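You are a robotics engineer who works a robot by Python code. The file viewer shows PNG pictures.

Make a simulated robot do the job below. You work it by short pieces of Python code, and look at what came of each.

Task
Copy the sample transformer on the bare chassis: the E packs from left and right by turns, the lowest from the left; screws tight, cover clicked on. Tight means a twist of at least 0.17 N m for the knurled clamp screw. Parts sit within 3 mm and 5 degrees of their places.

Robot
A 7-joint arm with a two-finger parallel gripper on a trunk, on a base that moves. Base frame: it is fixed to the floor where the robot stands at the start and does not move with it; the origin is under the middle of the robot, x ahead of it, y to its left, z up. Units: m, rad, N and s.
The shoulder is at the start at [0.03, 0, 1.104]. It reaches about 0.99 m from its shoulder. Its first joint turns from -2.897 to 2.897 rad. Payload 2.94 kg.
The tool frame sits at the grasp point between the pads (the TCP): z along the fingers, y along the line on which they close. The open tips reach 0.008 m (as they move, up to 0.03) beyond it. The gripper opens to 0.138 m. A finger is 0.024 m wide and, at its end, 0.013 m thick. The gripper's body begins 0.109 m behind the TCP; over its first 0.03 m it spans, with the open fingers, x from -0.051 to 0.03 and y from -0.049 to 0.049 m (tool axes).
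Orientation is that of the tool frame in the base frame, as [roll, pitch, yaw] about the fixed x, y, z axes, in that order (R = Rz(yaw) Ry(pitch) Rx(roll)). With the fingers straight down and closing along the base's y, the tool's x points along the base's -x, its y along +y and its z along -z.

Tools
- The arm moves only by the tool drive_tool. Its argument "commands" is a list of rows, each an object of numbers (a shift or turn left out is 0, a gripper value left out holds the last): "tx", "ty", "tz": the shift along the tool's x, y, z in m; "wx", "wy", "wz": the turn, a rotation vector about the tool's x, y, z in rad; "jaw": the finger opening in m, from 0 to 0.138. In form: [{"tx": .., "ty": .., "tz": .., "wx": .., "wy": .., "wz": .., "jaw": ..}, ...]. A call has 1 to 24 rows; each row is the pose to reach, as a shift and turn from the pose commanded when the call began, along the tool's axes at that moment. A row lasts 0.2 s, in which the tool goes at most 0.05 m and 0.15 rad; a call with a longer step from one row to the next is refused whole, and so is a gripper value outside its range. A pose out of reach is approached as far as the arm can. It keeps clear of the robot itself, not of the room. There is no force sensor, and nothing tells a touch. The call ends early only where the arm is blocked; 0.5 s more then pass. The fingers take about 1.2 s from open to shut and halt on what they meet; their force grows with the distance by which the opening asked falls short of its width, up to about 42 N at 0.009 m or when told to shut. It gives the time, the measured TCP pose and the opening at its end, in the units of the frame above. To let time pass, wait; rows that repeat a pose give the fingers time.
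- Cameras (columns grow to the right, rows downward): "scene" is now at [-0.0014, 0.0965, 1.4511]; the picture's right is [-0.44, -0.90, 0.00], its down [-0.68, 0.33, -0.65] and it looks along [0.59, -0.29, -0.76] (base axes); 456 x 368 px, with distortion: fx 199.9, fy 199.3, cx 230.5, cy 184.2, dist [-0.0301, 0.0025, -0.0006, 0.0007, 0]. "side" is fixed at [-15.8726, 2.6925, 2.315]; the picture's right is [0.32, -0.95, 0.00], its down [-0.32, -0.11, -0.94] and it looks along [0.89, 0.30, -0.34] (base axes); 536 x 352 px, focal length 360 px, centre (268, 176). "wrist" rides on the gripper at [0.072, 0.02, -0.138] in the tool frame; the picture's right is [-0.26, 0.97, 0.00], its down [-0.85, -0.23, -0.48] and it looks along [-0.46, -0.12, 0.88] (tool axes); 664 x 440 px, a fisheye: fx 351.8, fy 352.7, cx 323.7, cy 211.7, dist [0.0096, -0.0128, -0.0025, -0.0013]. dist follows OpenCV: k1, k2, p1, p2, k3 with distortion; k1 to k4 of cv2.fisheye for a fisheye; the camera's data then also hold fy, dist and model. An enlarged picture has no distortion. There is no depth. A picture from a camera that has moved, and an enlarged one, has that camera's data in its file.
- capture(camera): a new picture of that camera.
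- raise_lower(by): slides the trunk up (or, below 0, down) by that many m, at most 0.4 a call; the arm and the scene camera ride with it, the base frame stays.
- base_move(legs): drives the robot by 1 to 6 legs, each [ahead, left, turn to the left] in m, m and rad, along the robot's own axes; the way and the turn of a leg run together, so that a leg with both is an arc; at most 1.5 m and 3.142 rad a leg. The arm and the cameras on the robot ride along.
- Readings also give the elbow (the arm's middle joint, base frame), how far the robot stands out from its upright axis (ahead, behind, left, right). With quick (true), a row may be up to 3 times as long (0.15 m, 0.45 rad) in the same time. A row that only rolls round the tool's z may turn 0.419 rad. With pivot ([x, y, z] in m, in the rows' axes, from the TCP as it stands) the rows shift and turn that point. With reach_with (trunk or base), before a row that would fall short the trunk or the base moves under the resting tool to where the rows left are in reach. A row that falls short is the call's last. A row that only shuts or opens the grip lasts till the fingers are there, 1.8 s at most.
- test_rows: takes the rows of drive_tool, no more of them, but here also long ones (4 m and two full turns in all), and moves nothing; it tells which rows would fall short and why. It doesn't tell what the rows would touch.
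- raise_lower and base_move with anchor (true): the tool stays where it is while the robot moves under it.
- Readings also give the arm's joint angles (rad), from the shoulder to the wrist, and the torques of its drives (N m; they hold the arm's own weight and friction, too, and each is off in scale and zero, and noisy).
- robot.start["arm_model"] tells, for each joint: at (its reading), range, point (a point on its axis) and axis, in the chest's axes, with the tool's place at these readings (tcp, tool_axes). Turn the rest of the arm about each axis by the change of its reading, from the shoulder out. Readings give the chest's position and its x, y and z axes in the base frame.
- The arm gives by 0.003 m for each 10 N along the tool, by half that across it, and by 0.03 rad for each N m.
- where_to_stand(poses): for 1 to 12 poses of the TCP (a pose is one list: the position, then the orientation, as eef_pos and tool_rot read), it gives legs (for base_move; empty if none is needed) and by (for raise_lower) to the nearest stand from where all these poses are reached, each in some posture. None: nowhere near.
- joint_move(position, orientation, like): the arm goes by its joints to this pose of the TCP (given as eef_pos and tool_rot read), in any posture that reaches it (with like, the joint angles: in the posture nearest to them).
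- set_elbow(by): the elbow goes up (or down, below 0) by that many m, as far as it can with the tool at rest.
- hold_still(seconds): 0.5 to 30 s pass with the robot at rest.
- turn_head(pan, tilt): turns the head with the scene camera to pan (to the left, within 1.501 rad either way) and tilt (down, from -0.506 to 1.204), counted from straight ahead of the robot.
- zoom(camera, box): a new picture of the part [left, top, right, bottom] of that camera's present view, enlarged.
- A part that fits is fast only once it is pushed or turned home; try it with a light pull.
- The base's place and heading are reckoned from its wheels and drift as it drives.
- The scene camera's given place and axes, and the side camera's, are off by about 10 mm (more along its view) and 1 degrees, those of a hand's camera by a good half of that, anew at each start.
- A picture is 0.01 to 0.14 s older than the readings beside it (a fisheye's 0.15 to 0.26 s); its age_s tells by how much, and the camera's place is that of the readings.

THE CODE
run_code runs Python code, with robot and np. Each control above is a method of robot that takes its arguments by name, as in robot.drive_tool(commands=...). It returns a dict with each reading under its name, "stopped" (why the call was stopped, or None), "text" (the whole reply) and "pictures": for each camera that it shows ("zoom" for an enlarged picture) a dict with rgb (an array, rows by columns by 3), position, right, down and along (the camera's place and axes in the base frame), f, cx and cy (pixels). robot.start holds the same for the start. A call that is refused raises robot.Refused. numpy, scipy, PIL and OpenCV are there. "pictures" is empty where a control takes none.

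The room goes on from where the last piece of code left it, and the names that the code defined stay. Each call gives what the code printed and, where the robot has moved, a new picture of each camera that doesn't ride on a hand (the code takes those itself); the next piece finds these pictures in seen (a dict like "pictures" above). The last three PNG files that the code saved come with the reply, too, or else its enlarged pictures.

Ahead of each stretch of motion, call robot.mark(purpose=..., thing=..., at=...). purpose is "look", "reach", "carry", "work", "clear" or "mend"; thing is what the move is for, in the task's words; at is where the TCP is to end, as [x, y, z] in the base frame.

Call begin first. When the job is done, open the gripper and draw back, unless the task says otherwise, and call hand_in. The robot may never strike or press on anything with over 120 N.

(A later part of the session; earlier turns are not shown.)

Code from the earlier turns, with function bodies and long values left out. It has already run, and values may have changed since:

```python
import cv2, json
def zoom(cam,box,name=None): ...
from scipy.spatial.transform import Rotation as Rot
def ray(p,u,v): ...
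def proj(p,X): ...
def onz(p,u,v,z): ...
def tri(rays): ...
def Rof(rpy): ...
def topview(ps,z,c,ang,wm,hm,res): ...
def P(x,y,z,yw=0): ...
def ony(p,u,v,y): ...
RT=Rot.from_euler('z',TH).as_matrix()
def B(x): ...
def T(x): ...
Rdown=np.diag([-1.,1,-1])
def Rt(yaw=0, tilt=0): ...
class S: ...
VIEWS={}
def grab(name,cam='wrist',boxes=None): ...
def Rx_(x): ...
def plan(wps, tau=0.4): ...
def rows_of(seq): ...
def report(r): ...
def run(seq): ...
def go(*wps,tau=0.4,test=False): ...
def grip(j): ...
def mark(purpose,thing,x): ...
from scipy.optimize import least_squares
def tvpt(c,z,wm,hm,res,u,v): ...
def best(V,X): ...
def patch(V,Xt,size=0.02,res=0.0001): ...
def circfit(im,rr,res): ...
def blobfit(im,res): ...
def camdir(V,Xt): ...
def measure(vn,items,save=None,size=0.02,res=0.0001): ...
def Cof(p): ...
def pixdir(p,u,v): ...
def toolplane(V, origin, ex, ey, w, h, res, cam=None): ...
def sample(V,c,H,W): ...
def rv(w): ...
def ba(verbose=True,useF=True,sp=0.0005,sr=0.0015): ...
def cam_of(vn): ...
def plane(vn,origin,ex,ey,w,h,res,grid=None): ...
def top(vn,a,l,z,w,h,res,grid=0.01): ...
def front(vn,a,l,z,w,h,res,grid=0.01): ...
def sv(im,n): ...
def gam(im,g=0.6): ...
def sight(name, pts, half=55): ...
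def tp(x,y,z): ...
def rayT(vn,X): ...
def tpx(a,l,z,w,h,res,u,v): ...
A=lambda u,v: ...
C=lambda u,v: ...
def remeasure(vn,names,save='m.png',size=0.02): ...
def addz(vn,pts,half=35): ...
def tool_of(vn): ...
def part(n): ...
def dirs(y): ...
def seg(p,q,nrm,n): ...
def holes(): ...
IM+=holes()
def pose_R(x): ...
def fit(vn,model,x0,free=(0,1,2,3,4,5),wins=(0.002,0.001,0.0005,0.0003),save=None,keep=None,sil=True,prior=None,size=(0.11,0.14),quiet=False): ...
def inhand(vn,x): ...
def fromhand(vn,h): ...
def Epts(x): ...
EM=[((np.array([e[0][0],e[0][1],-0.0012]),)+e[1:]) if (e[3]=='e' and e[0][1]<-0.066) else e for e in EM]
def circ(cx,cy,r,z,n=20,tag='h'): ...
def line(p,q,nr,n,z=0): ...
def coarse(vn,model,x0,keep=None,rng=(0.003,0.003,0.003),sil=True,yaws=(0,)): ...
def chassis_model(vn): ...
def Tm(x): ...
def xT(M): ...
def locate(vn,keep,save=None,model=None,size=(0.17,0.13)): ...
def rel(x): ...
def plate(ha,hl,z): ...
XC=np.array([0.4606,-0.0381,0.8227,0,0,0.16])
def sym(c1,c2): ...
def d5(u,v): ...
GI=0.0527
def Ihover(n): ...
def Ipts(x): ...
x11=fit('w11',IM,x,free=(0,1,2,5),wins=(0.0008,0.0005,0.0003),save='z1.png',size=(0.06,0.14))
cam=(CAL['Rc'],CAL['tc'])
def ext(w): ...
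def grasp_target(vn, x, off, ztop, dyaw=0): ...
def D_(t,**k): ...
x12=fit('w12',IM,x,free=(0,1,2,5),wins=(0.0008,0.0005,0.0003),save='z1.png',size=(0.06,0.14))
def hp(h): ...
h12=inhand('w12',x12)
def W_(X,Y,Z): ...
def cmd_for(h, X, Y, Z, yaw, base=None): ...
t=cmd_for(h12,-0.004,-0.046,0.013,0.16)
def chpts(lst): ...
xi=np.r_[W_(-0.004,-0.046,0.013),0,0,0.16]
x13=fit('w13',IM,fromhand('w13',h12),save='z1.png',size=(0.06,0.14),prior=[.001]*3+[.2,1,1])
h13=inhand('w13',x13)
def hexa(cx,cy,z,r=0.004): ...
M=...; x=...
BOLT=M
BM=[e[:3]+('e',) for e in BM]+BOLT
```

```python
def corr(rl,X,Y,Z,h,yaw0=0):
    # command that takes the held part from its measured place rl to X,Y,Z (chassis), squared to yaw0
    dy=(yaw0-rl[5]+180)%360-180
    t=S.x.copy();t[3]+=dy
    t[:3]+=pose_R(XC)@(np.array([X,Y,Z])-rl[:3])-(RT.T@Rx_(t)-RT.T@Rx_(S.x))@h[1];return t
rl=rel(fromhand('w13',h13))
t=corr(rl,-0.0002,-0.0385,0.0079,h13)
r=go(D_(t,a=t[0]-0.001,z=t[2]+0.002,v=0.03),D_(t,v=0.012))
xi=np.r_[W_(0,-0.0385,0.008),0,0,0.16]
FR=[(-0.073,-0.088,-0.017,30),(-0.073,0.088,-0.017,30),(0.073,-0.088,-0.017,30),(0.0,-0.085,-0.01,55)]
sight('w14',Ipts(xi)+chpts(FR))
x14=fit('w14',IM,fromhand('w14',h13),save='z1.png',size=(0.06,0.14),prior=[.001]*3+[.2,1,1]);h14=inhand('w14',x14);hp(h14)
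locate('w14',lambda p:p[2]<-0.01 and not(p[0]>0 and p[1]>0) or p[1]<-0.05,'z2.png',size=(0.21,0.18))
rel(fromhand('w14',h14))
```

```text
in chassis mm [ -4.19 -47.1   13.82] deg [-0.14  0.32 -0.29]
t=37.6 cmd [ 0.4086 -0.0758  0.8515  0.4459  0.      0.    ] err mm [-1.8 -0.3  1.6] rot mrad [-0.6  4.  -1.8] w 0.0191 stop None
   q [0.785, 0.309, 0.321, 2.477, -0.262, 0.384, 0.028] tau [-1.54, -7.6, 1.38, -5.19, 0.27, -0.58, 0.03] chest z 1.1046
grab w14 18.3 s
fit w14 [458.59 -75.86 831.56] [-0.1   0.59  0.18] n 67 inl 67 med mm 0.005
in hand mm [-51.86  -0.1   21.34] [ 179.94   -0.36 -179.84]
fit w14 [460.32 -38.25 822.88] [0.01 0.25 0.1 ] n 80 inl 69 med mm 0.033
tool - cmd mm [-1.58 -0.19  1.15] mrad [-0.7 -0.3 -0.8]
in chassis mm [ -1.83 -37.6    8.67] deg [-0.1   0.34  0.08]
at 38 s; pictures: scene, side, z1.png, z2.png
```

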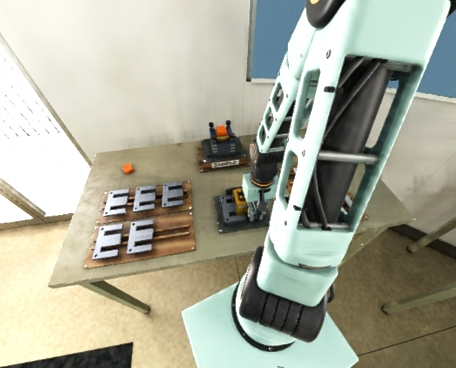

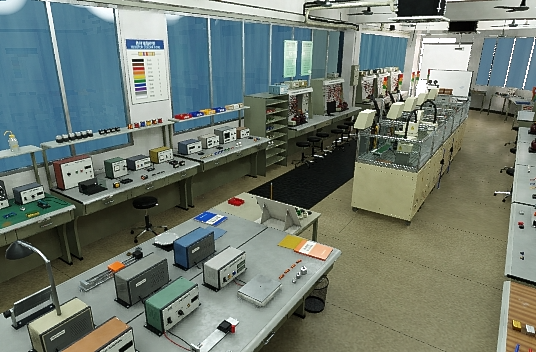

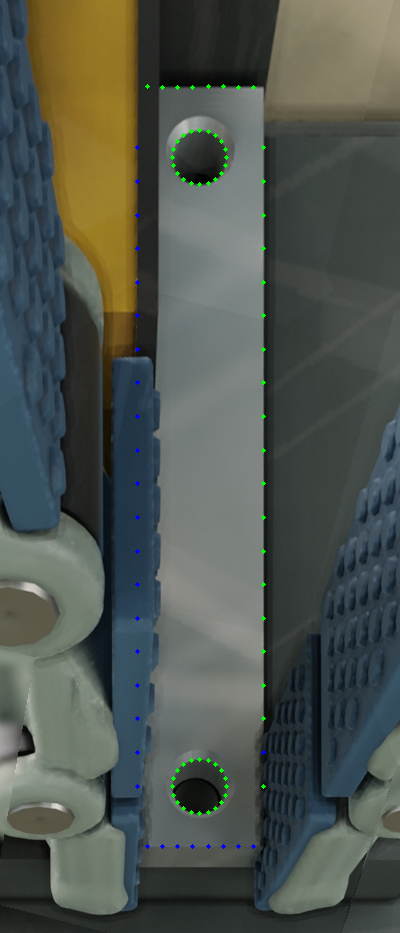

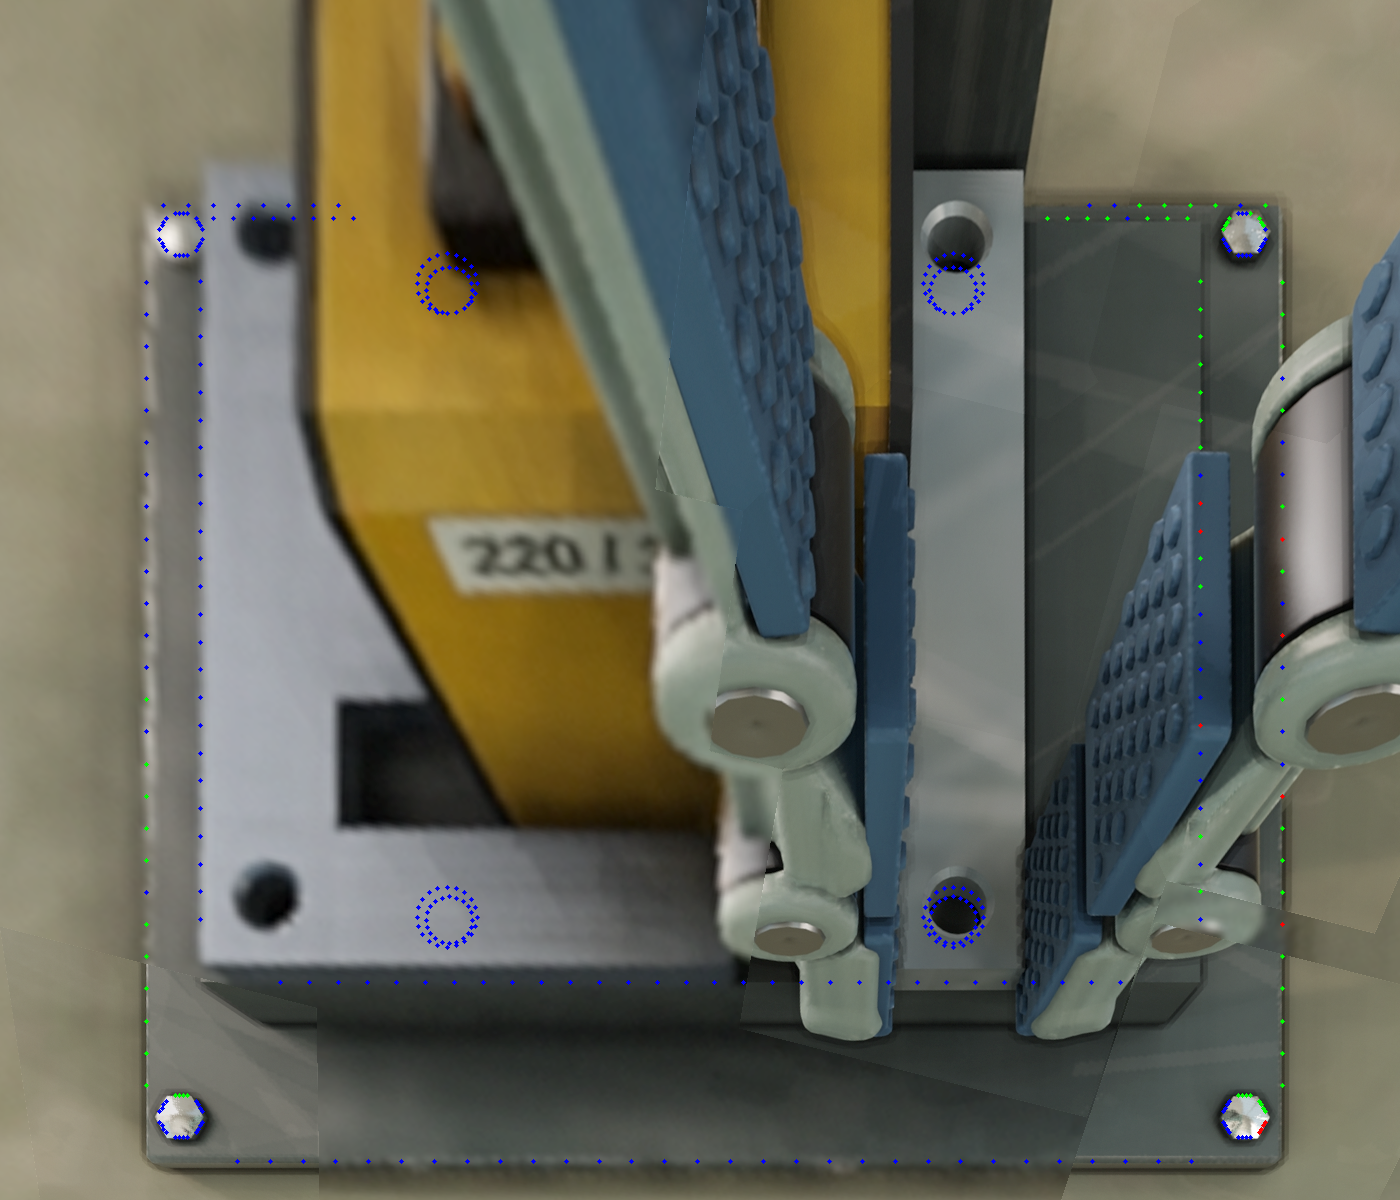

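```python
r=go(dict(da=0.002,dl=-0.0004,dz=0.0005,v=0.01))
def lookI(vn,Y,Z,h,side=-1,save=True):
    xi=np.r_[W_(0,Y,Z),0,0,0.16]
    sight(vn,Ipts(xi)+chpts([(-0.073,-0.088,-0.017,30),(-0.073,0.088,-0.017,30),(0.073,side*0.088,-0.017,30),(0.0,side*0.085,-0.01,55)]))
    x=fit(vn,IM,fromhand(vn,h),save='z1.png' if save else None,size=(0.06,0.14),prior=[.001]*3+[.2,1,1]);h=inhand(vn,x);hp(h)
    locate(vn,lambda p:p[2]<-0.01 and not(p[0]>0 and p[1]*side<0) or p[1]*side>0.05,'z2.png' if save else None,size=(0.21,0.18))
    return h,rel(fromhand(vn,h))
h15,rl=lookI('w15',-0.038,0.008,h14,save=False)
sv(gam(top('w15',0.46,-0.076,0.8307,0.06,0.14,0.00015)),'z1.png')
```

```text
t=38.7 cmd [ 0.4106 -0.0762  0.852   0.4459  0.      0.    ] err mm [-1.8  1.3  1.3] rot mrad [-0.6  4.  -1.8] w 0.0191 stop None
   q [0.784, 0.312, 0.321, 2.473, -0.262, 0.387, 0.03] tau [-0.23, -8.76, 0.85, -5.14, 0.28, -0.8, -0.07] chest z 1.1045
grab w15 18.2 s
fit w15 [460.48 -74.65 831.91] [-0.12  0.58  0.21] n 67 inl 67 med mm 0.004
in hand mm [-51.78  -0.07  21.18] [ 179.92   -0.35 -179.87]
fit w15 [461.56 -37.28 823.35] [-0.01  0.31  0.09] n 82 inl 78 med mm 0.043
tool - cmd mm [-2.88  0.4   0.32] mrad [-0.4 -1.4 -0.6]
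in chassis mm [ -1.18 -37.37   8.55] deg [-0.11  0.27  0.12]
at 39 s; pictures: scene, side, z1.png
```

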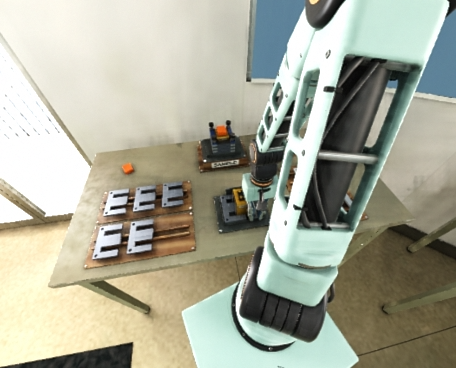

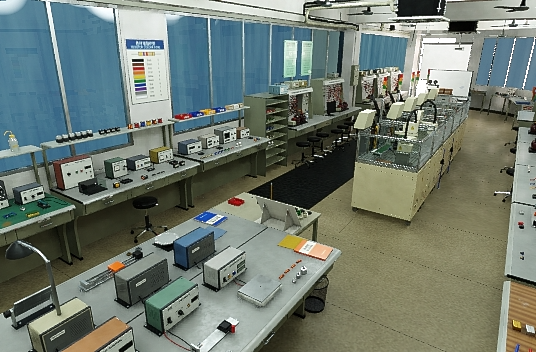

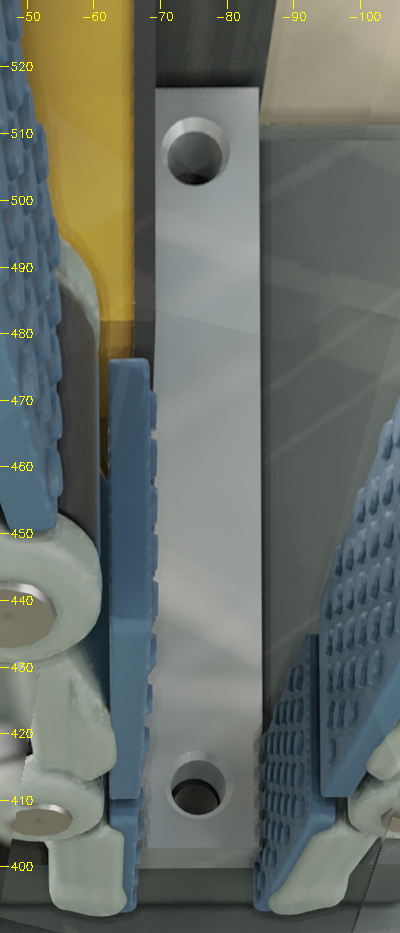

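```python
addz('w15',[tuple(W_(-0.037,0.0,0.04))+(55,),tuple(W_(-0.037,0.02,0.01))+(45,)])
sv(gam(np.hstack([top(v,0.425,-0.035,0.8755,0.06,0.03,0.00012,0.005) for v in('w13','w14','w15')])),'z1.png')
zoom('scene',[230,180,280,230],'z2.png')
sv(gam(np.hstack([top(v,0.42,-0.015,0.8307,0.05,0.04,0.0001,0.005) for v in('w13','w15')])),'z3.png')
```

```text
at 39 s; pictures: z1.png, z2.png, z3.png
```

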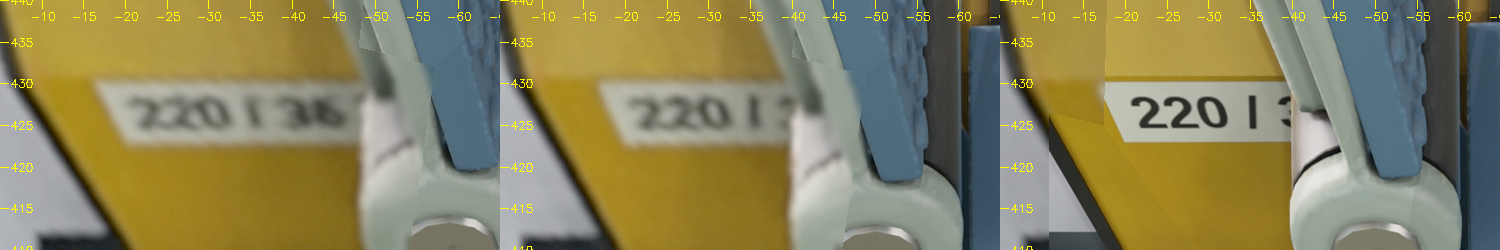

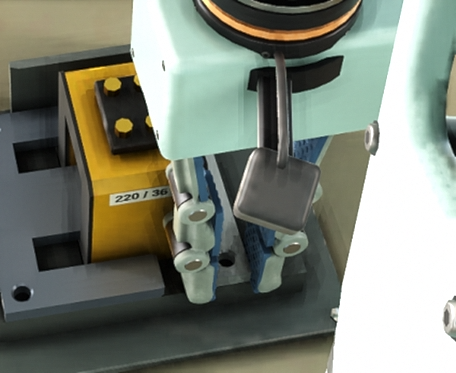

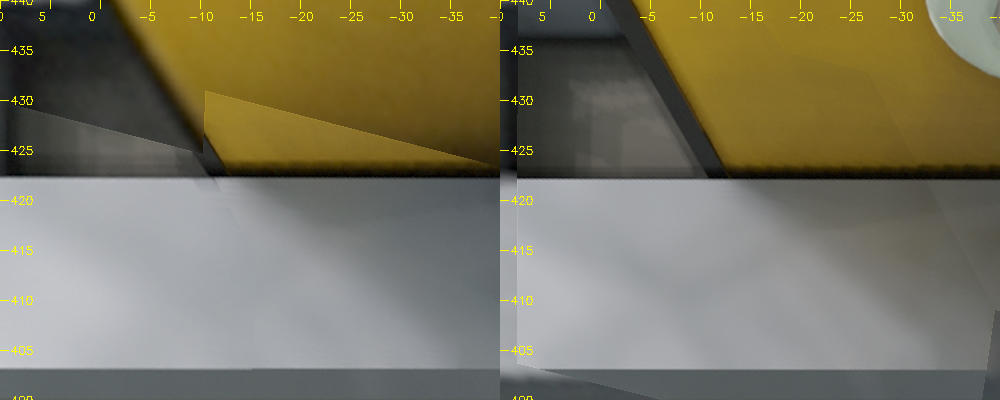

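```python
r=go(dict(da=-0.0005,dl=-0.0004,dz=0.0012,v=0.01))
h16,rl=lookI('w16',-0.038,0.008,h15,save=False)
sv(gam(top('w16',0.46,-0.076,0.8307,0.06,0.14,0.00015)),'z1.png')
```

```text
t=39.4 cmd [ 0.4101 -0.0766  0.8532  0.4459  0.      0.    ] err mm [-0.5  0.2 -0.3] rot mrad [1.6 4.  1.1] w 0.0191 stop None
   q [0.791, 0.312, 0.323, 2.471, -0.258, 0.389, 0.019] tau [-0.17, -8.74, 0.61, -4.84, 0.01, -0.36, 0.02] chest z 1.1044
grab w16 17.9 s
fit w16 [461.27 -75.97 831.61] [-0.05  0.72  0.33] n 66 inl 66 med mm 0.004
in hand mm [-51.74  -0.05  21.09] [ 179.86   -0.49 -179.82]
fit w16 [461.32 -38.79 823.19] [0.   0.15 0.22] n 80 inl 71 med mm 0.055
tool - cmd mm [-1.3   0.9  -0.96] mrad [1.5 1.4 0.1]
in chassis mm [ -0.21 -37.18   8.41] deg [-0.05  0.57  0.11]
at 39 s; pictures: scene, side, z1.png
```

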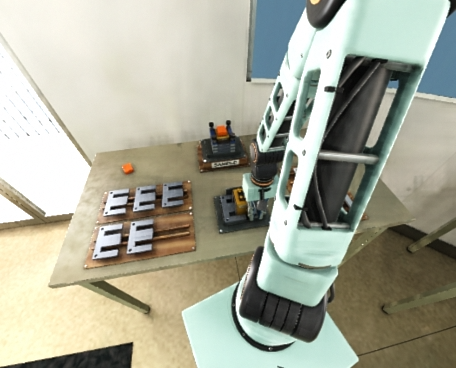

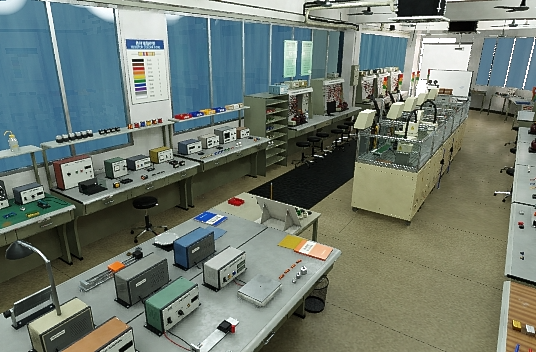

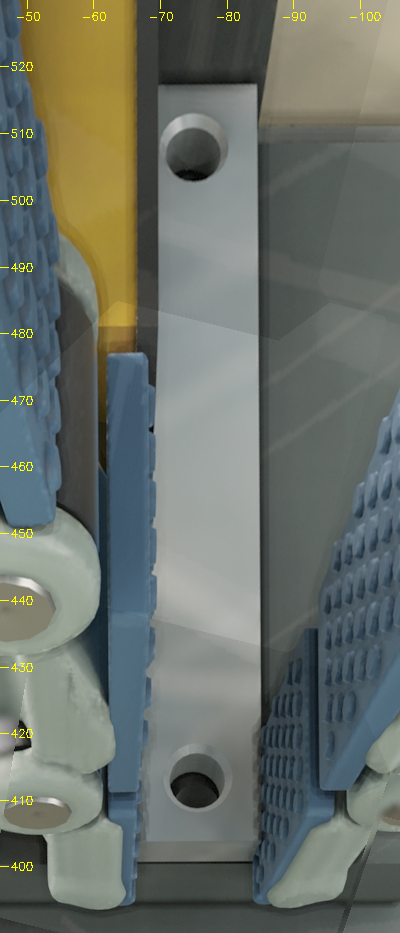

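```python
def C_(X,Y,Z,**k):
    p=W_(X,Y,Z);return dict(dict(a=p[0],l=p[1],z=p[2]),**k)
mark('clear','I pack',W_(-0.056,-0.038,0.047))
go(dict(jaw=0.028,dz=0.0005,t=0.3),dict(dz=0.016,da=-0.003,v=0.08))
mark('work','E pack',W_(0,-0.0214,0.011))
r=go(C_(-0.058,0.008,0.045,yaw=0.16,jaw=0.138,t=0.9),C_(-0.01,0.008,0.024,v=0.12),C_(0,0.008,0.0112,v=0.06),C_(0,-0.018,0.0112,v=0.04))
def lookS(vn,n,side,save=True):
    # stack from the front; side=+1: E from the left
    Z=0.008*n+0.0000
    sight(vn,chpts([(-0.073,-0.088,-0.017,30),(-0.073,0.088,-0.017,30),(-0.05,0.038,Z,55),(-0.05,-0.038,Z,55),(-0.05,0,Z,55),(0,0.04,Z,55),(0,-0.04,Z,55),(0.047,0.04,Z,40),(0.047,-0.04,Z,40),(0.073,-0.088,-0.017,30),(0.073,0.088,-0.017,30)]))
    locate(vn,lambda p:p[2]<-0.01 or abs(p[1])>0.07,'z2.png' if save else None,size=(0.21,0.18))
lookS('w17',1,1)
sv(gam(top('w17',XC[0],XC[1],XC[2]+0.008,0.14,0.14,0.00015)),'z1.png')
sv(VIEWS['w17']['full']['rgb'],'w.png')
```

```text
t=41.0 cmd [ 0.4071 -0.0766  0.8697  0.4459  0.      0.    ] err mm [-0.6 -0.5  1.5] rot mrad [ 1.6  2.  -0.9] w 0.0283 stop None
   q [0.827, 0.253, 0.358, 2.477, -0.206, 0.438, -0.03] tau [0.04, -8.38, 0.72, -4.7, 0.11, 0.07, -0.05] chest z 1.1045
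t=44.2 cmd [ 0.4607 -0.0561  0.8339  0.16    0.      0.    ] err mm [ 1.6 -0.1 -0. ] rot mrad [ 0.4  3.  -3.9] w 0.1379 stop None
   q [0.656, 0.445, 0.286, 2.325, -0.311, 0.408, 0.159] tau [-0.32, -10.89, 0.18, -4.75, -0.09, -0.03, 0.02] chest z 1.1045
grab w17 26.3 s
fit w17 [462.21 -40.6  822.63] [0.13 0.12 0.08] n 122 inl 105 med mm 0.054
tool - cmd mm [-0.03  2.41  0.1 ] mrad [-1.9  0.9 -2.5]
at 44 s; pictures: scene, side, z2.png, z1.png, w.png
```

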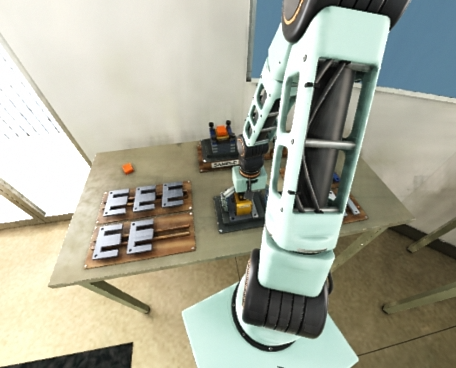

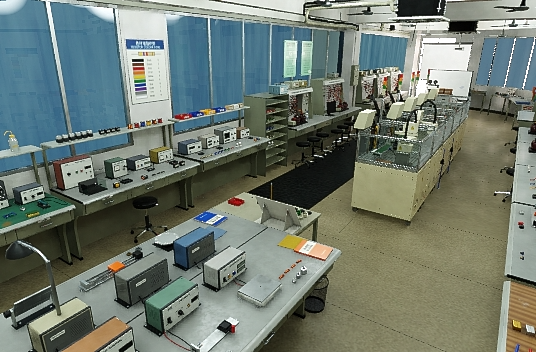

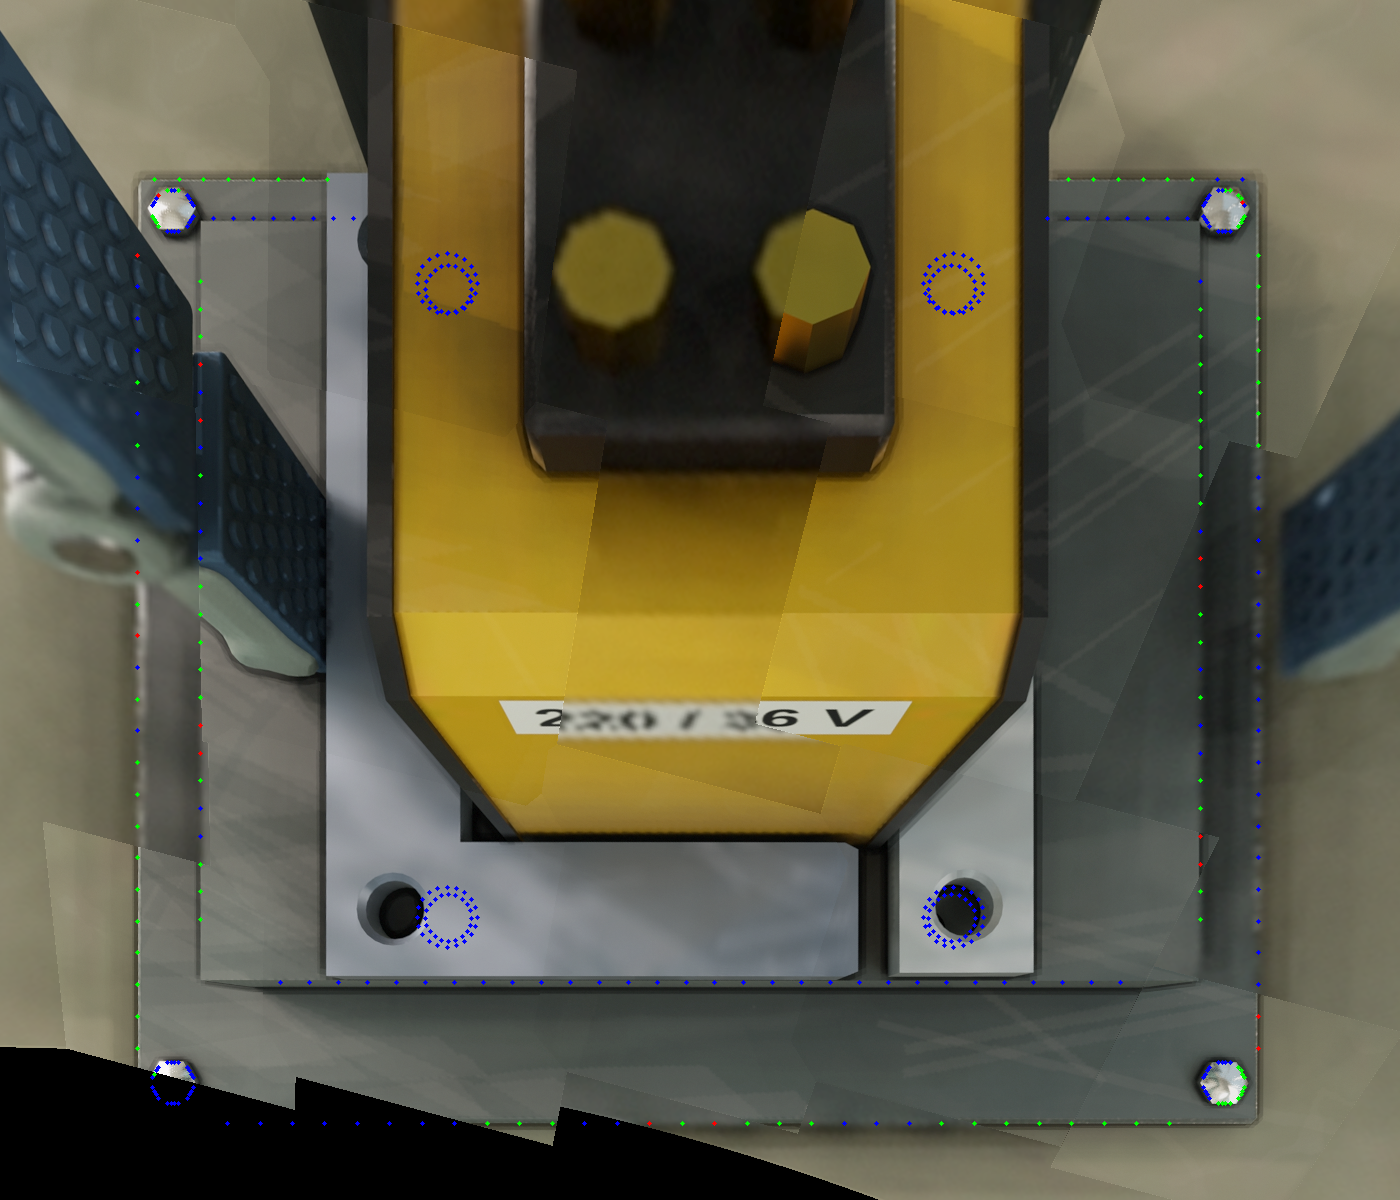

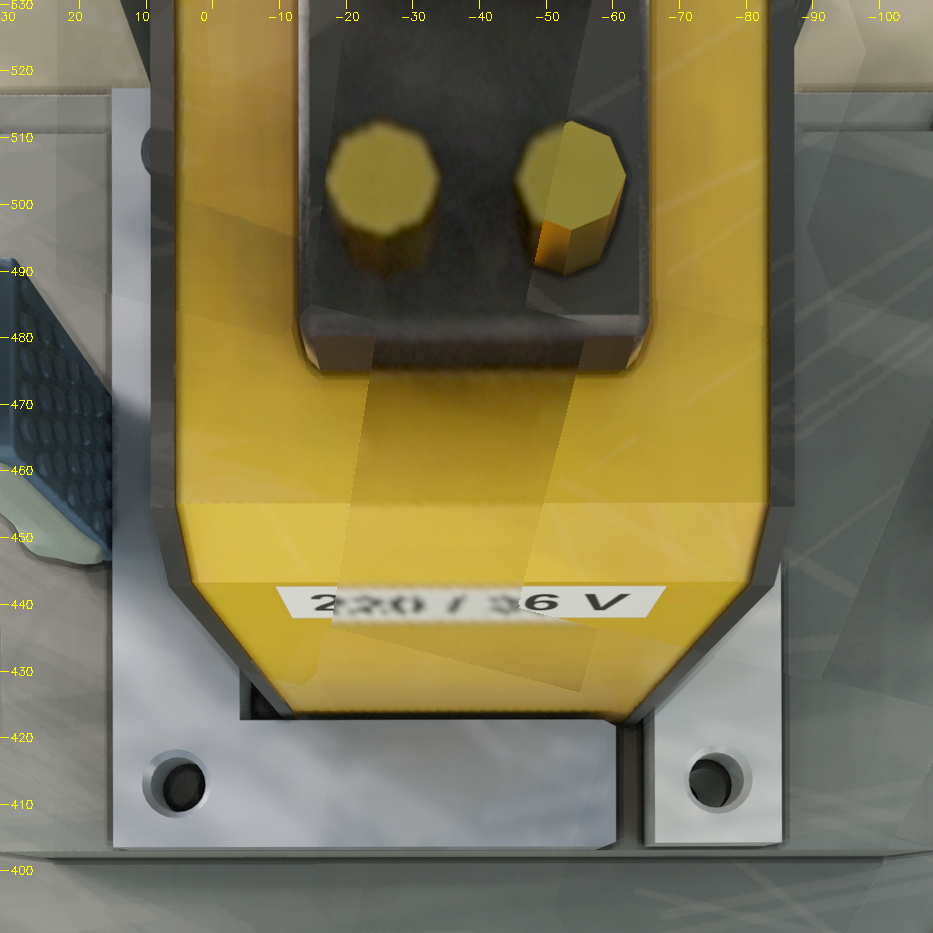

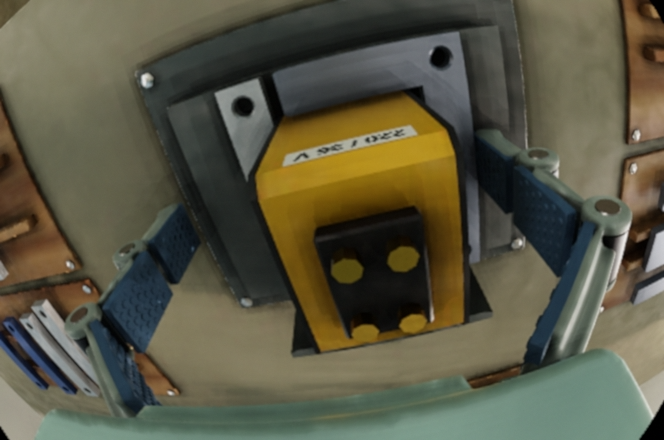

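```python
r=go(dict(dl=-0.0056,v=0.02))
def layer(vn,n,side,dY=0,save='z1.png'):
    Z=0.00805*n
    xe=np.r_[W_(0,side*0.038+dY,Z),0,0,0.16+(0 if side>0 else 180)]
    kp=(lambda p:p[0]*side<-0.037 or p[1]>0.009)
    M=EM+[e for e in circ(-0.0475*side,0,0.0051,0,20)]
    x=coarse(vn,M,xe,kp,rng=(0.002,0.004,0.0));x=fit(vn,M,x,free=(0,1,5),wins=(0.0006,0.0004,0.0003),keep=kp,prior=[.002]*3+[.1,.1,.5]);print('E',end=' ');re=rel(x)
    xi=np.r_[W_(0,-side*0.038,Z),0,0,0.16];kp=lambda p:p[0]<-0.03 or p[1]*side<-0.009
    M=IM+circ(-0.0475,0,0.0051,0,20)
    x=coarse(vn,M,xi,kp,rng=(0.002,0.003,0.0));x=fit(vn,M,x,free=(0,1,5),wins=(0.0006,0.0004,0.0003),keep=kp,prior=[.002]*3+[.1,.1,.5]);print('I',end=' ');ri=rel(x)
    if save:
        im=gam(top(vn,XC[0],XC[1],XC[2]+Z,0.13,0.13,0.00015),0.7)
        for sx in(-1,1):
            for sy in(-1,1):
                p=W_(sx*0.0475,sy*0.038,0);cv2.circle(im,(int(round(im.shape[1]/2-(p[1]-XC[1])/0.00015)),int(round(im.shape[0]/2-(p[0]-XC[0])/0.00015))),34,(255,0,0),1,cv2.LINE_AA)
        sv(im,save)
    return re,ri
lookS('w18',1,1,save=False);layer('w18',1,1)
```

```text
t=45.1 cmd [ 0.4607 -0.0617  0.8339  0.16    0.      0.    ] err mm [1.1 1.3 0.1] rot mrad [-1.6  3.  -3.9] w 0.1381 stop None
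   q [0.665, 0.445, 0.284, 2.325, -0.312, 0.407, 0.15] tau [1.34, -11.46, -1.36, -4.4, -0.37, 0.26, -0.16] chest z 1.1045
grab w18 25.9 s
fit w18 [461.7  -39.61 822.88] [0.18 0.06 0.19] n 121 inl 97 med mm 0.050
tool - cmd mm [-0.04  2.84 -0.01] mrad [-4.7  1.9 -4.4]
fit w18 [460.77   0.36 830.75] [ 0.    0.   -0.09] n 60 inl 50 med mm 0.035
E in chassis mm [ 0.28 38.46  8.05] deg [ 0.    0.   -0.25]
fit w18 [461.48 -75.51 830.75] [0.   0.   0.16] n 60 inl 60 med mm 0.031
I in chassis mm [  0.77 -37.41   8.05] deg [ 0.  0. -0.]
at 45 s; pictures: scene, side, z1.png
```

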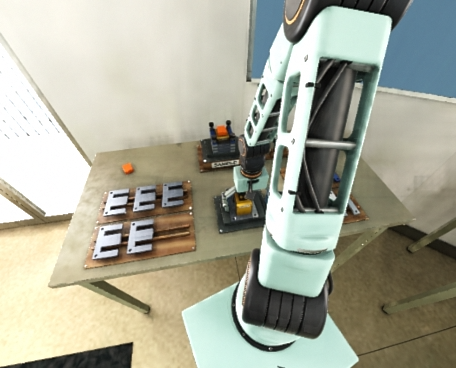

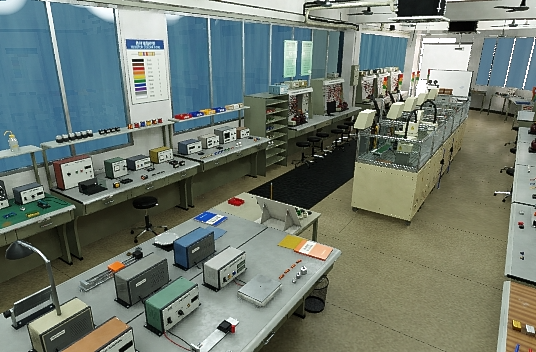

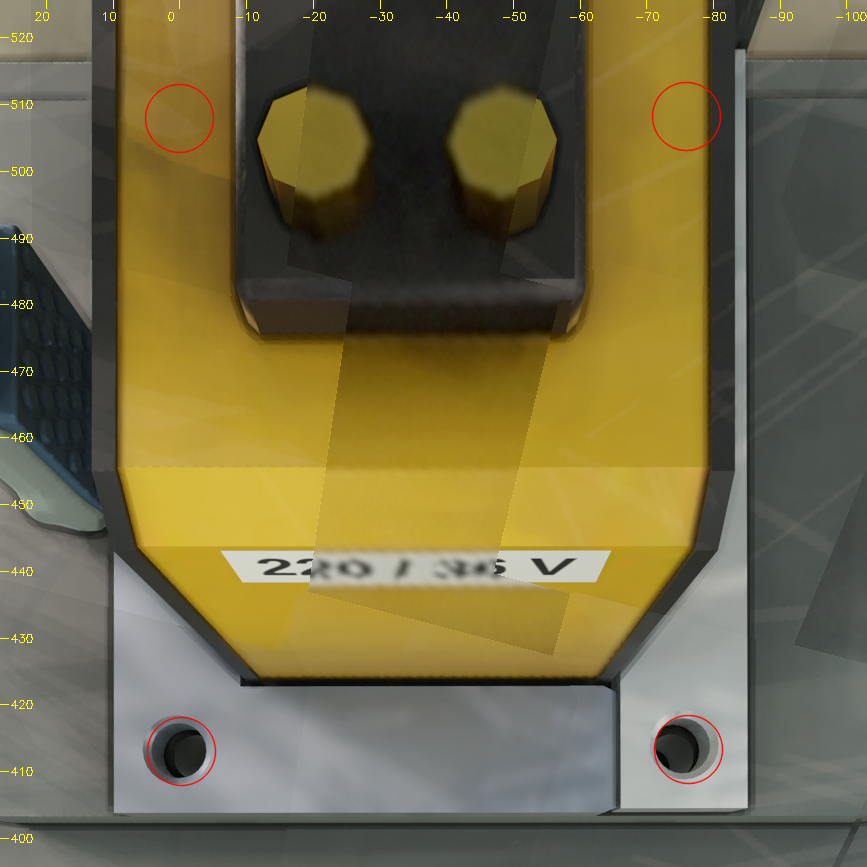

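```python
S.n=18
def vn_(): S.n+=1;return 'w%d'%S.n
GE=0.0028
def Ehover(name,hy=-90,pre=()):
    m,y=part(name) if isinstance(name,str) else name
    ea,el=dirs(y);g=m+GE*el
    mark('reach','E pack',[g[0],g[1],0.832])
    go(dict(a=g[0],l=g[1]-0.02,z=0.90,yaw=y+hy*0.93,jaw=0.128),dict(l=g[1],z=0.858,yaw=y+hy,v=0.14))
    x0=np.r_[m[:2],0.8228,0,0,y];v=vn_();sight(v,Epts(x0))
    x=coarse(v,EM,x0,yaws=(-0.5,0,0.5));x=fit(v,EM,x,free=(0,1,2,5),wins=(0.0008,0.0005,0.0003),save='z1.png')
    return v,x
def Egrip(v,x,hy=-90,ztop=0.009):
    t=grasp_target(v,x,(0,GE),ztop,hy)
    go(D_(t,z=t[2]+0.012,v=0.08),D_(t,v=0.06));r=grip(0.0)
    v=vn_();sight(v,Epts(x));x=coarse(v,EM,x,yaws=(-0.5,0,0.5));x=fit(v,EM,x,wins=(0.0008,0.0005,0.0003),save='z1.png');h=inhand(v,x);hp(h);return h
def leave(side,extra=0):
    mark('clear','E pack',[S.x[0],S.x[1],0.915])
    w=[dict(dl=-side*extra,t=0.3)] if extra else []
    go(*w,dict(dl=side*0.008,dz=0.004,v=0.05),dict(z=0.915,v=0.2))
leave(1,0.0007)
v,x=Ehover('E4')
```

```text
t=47.1 cmd [ 0.4607 -0.0544  0.915   0.16    0.      0.    ] err mm [-0.8 -2.1  0.3] rot mrad [-1.6  3.  -3.9] w 0.1377 stop None
   q [0.756, 0.225, 0.389, 2.297, -0.147, 0.644, 0.012] tau [-0.03, -9.0, 0.17, -6.21, 0.2, -0.02, -0.02] chest z 1.1045
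t=49.4 cmd [  0.5701   0.2434   0.858  -89.929    0.       0.    ] err mm [ -71.6 -225.4   51.9] rot mrad [ -28.3   55.7 1039.3] w 0.1352 stop stopped in row 7: the arm was blocked; the commanded pose is now the measured one
   q [0.438, 0.339, 0.328, 2.152, -0.232, 0.719, 0.85] tau [-1.92, -11.16, 2.53, -6.66, 1.24, -0.87, 0.11] chest z 1.1049
time: 49.4
eef_pos: [0.4851, -0.1159, 0.9099]
tool_rot: [-3.082, -0.003, 2.341]
gripper_width: 0.1352
joint angles: [0.438, 0.339, 0.328, 2.152, -0.232, 0.719, 0.85]
joint torques: [-1.92, -11.16, 2.53, -6.66, 1.24, -0.87, 0.11]
elbow: [0.2531, -0.1004, 1.434]
joints allow a turn about the tool's z of: [3.316, -4.712]
trunk travel left (down, up): [-0.325, 0.129]
robot x, y, heading: [0.0818, -0.0456, -0.004]
stands out: [0.476, 0.283, 0.283, 0.283]
chest position: [0.0811, -0.0459, 1.1049]
chest axes: [[1.0, -0.0043, 0.0004], [0.0043, 1.0, 0.0005], [-0.0004, -0.0005, 1.0]]
head pan, tilt: [-0.456, 0.859]
stopped in row 7: the arm was blocked; the commanded pose is now the measured one
Traceback (most recent call last):
  File "code46", line 22, in <module>
    v,x=Ehover('E4')
        ~~~~~~^^^^^^
  File "code46", line 9, in Ehover
    go(dict(a=g[0],l=g[1]-0.02,z=0.90,yaw=y+hy*0.93,jaw=0.128),dict(l=g[1],z=0.858,yaw=y+hy,v=0.14))
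    ~~^^^^^^^^^^^^^^^^^^^^^^^^^^^^^^^^^^^^^^^^^^^^^^^^^^^^^^^^^^^^^^^^^^^^^^^^^^^^^^^^^^^^^^^^^^^^^^
  File "code11", line 57, in go
    return run(seq)
  File "code11", line 50, in run
    print(r['text']); raise RuntimeError('stopped')
                      ^^^^^^^^^^^^^^^^^^^^^^^^^^^^^
RuntimeError: stopped
at 49 s; pictures: scene, side
```

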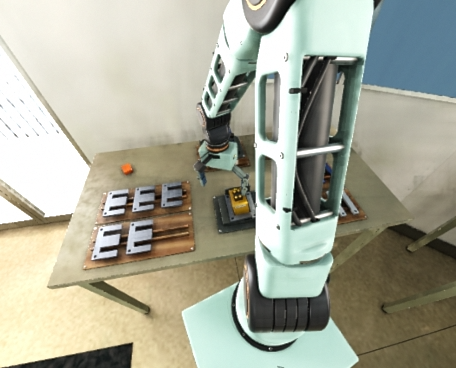

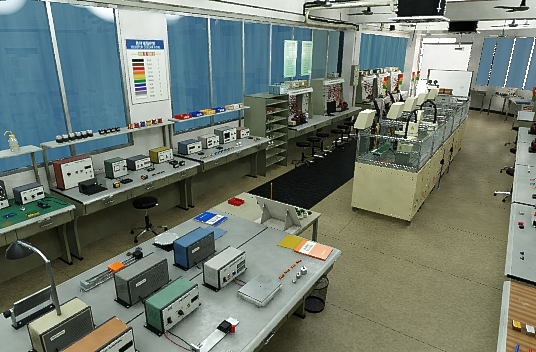

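```python
def resync():
    r=S.last;R=RT.T@Rof(r['tool_rot']);M=R@Rdown
    # R = Rz(yaw) Rdown Ry(-tilt) Rx(roll)
    f=lambda q:Rot.from_matrix((RT.T@Rx_(np.r_[0,0,0,q])).T@R).as_rotvec()
    q=least_squares(f,[np.degrees(np.arctan2(-R[1,0],-R[0,0])),0,0]).x
    S.x=np.r_[T(r['eef_pos']),q];S.p=B(S.x[:3]);S.R=Rx_(S.x);print(S.x)
resync();S.jaw=0.128
zoom('scene',[215,170,270,225],'z1.png')
v=vn_();sight(v,chpts([(0,0,0.07,90),(-0.05,0,0.008,70),(-0.05,-0.05,0.008,50),(-0.05,0.05,0.008,50)]))
sv(VIEWS[v]['full']['rgb'],'w.png');sv(gam(top(v,XC[0],XC[1],0.885,0.14,0.14,0.00018),0.7),'z2.png')
```

```text
[  0.4984   0.018    0.9099 -30.3706  -0.1719   3.4144]
grab w19 11.4 s
at 49 s; pictures: z1.png, w.png, z2.png
```

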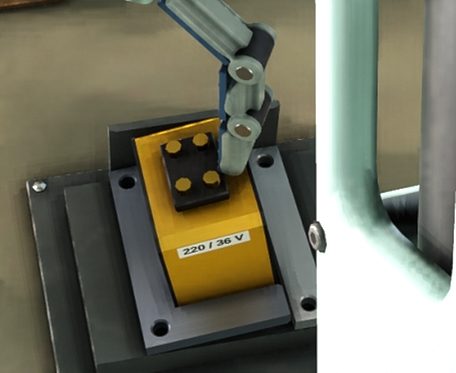

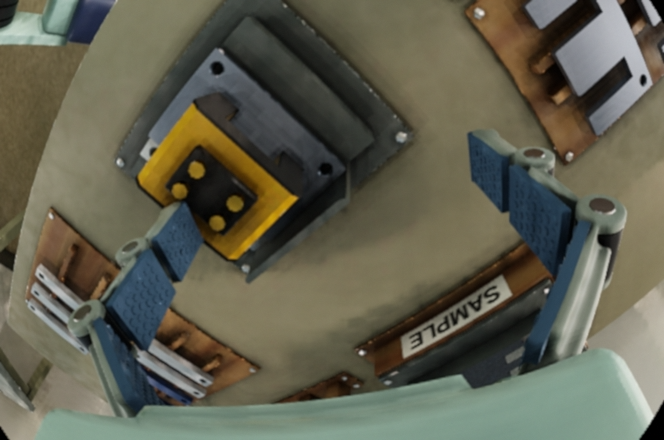

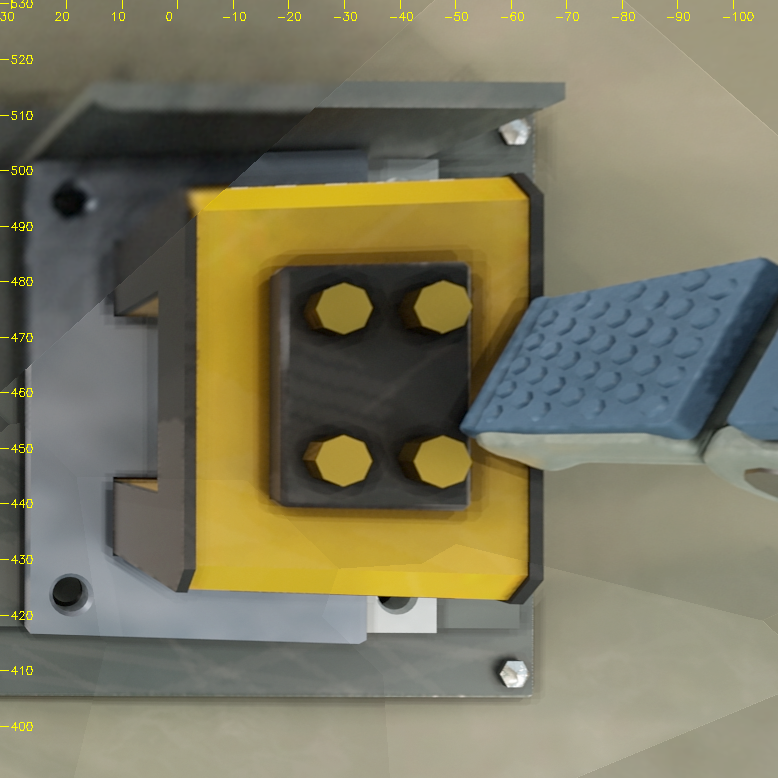

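```python
mark('mend','coil',[S.x[0],S.x[1]-0.016,0.94])
r=go(dict(dl=-0.016,dz=-0.002,v=0.015,jaw=0.135),dict(z=0.94,tilt=0,roll=0,v=0.08))
zoom('scene',[215,170,270,225],'z1.png')
v=vn_();sight(v,chpts([(0,0,0.07,70),(-0.05,0,0.008,50),(-0.05,-0.04,0.008,40),(-0.05,0.04,0.008,40),(0.05,0.04,0.008,40),(0,0.04,0.008,40),(0.05,-0.04,0.008,40),(0,0.085,-0.01,50)]+[(sx*0.073,sy*0.088,-0.017,30) for sx in(-1,1) for sy in(-1,1)]))
locate(v,lambda p:p[2]<-0.01 or abs(p[1])>0.07,'z2.png',size=(0.21,0.18));layer(v,1,1,save='z3.png')
```

```text
t=51.7 cmd [  0.4984   0.002    0.94   -30.3706   0.       0.    ] err mm [-0.9 -0.7 -1.1] rot mrad [ 6.6 -9.7 -4. ] w 0.1344 stop None
   q [0.546, 0.243, 0.349, 2.173, -0.113, 0.735, 0.681] tau [-0.52, -9.59, 0.8, -7.18, 0.19, 0.01, 0.0] chest z 1.1049
grab w20 28.1 s
fit w20 [461.54 -37.42 824.69] [ 0.42 -0.02  0.22] n 134 inl 123 med mm 0.037
tool - cmd mm [-1.72 -0.62 -3.38] mrad [-0.8 -9.4 -5.1]
fit w20 [460.29   0.59 830.75] [ 0.    0.   -1.13] n 47 inl 40 med mm 0.050
E in chassis mm [-0.2  38.69  8.05] deg [ 0.    0.   -1.29]
fit w20 [461.25 -77.01 830.75] [ 0.    0.   -0.18] n 39 inl 37 med mm 0.041
I in chassis mm [  0.54 -38.91   8.05] deg [ 0.    0.   -0.34]
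at 52 s; pictures: scene, side, z1.png, z2.png, z3.png
```

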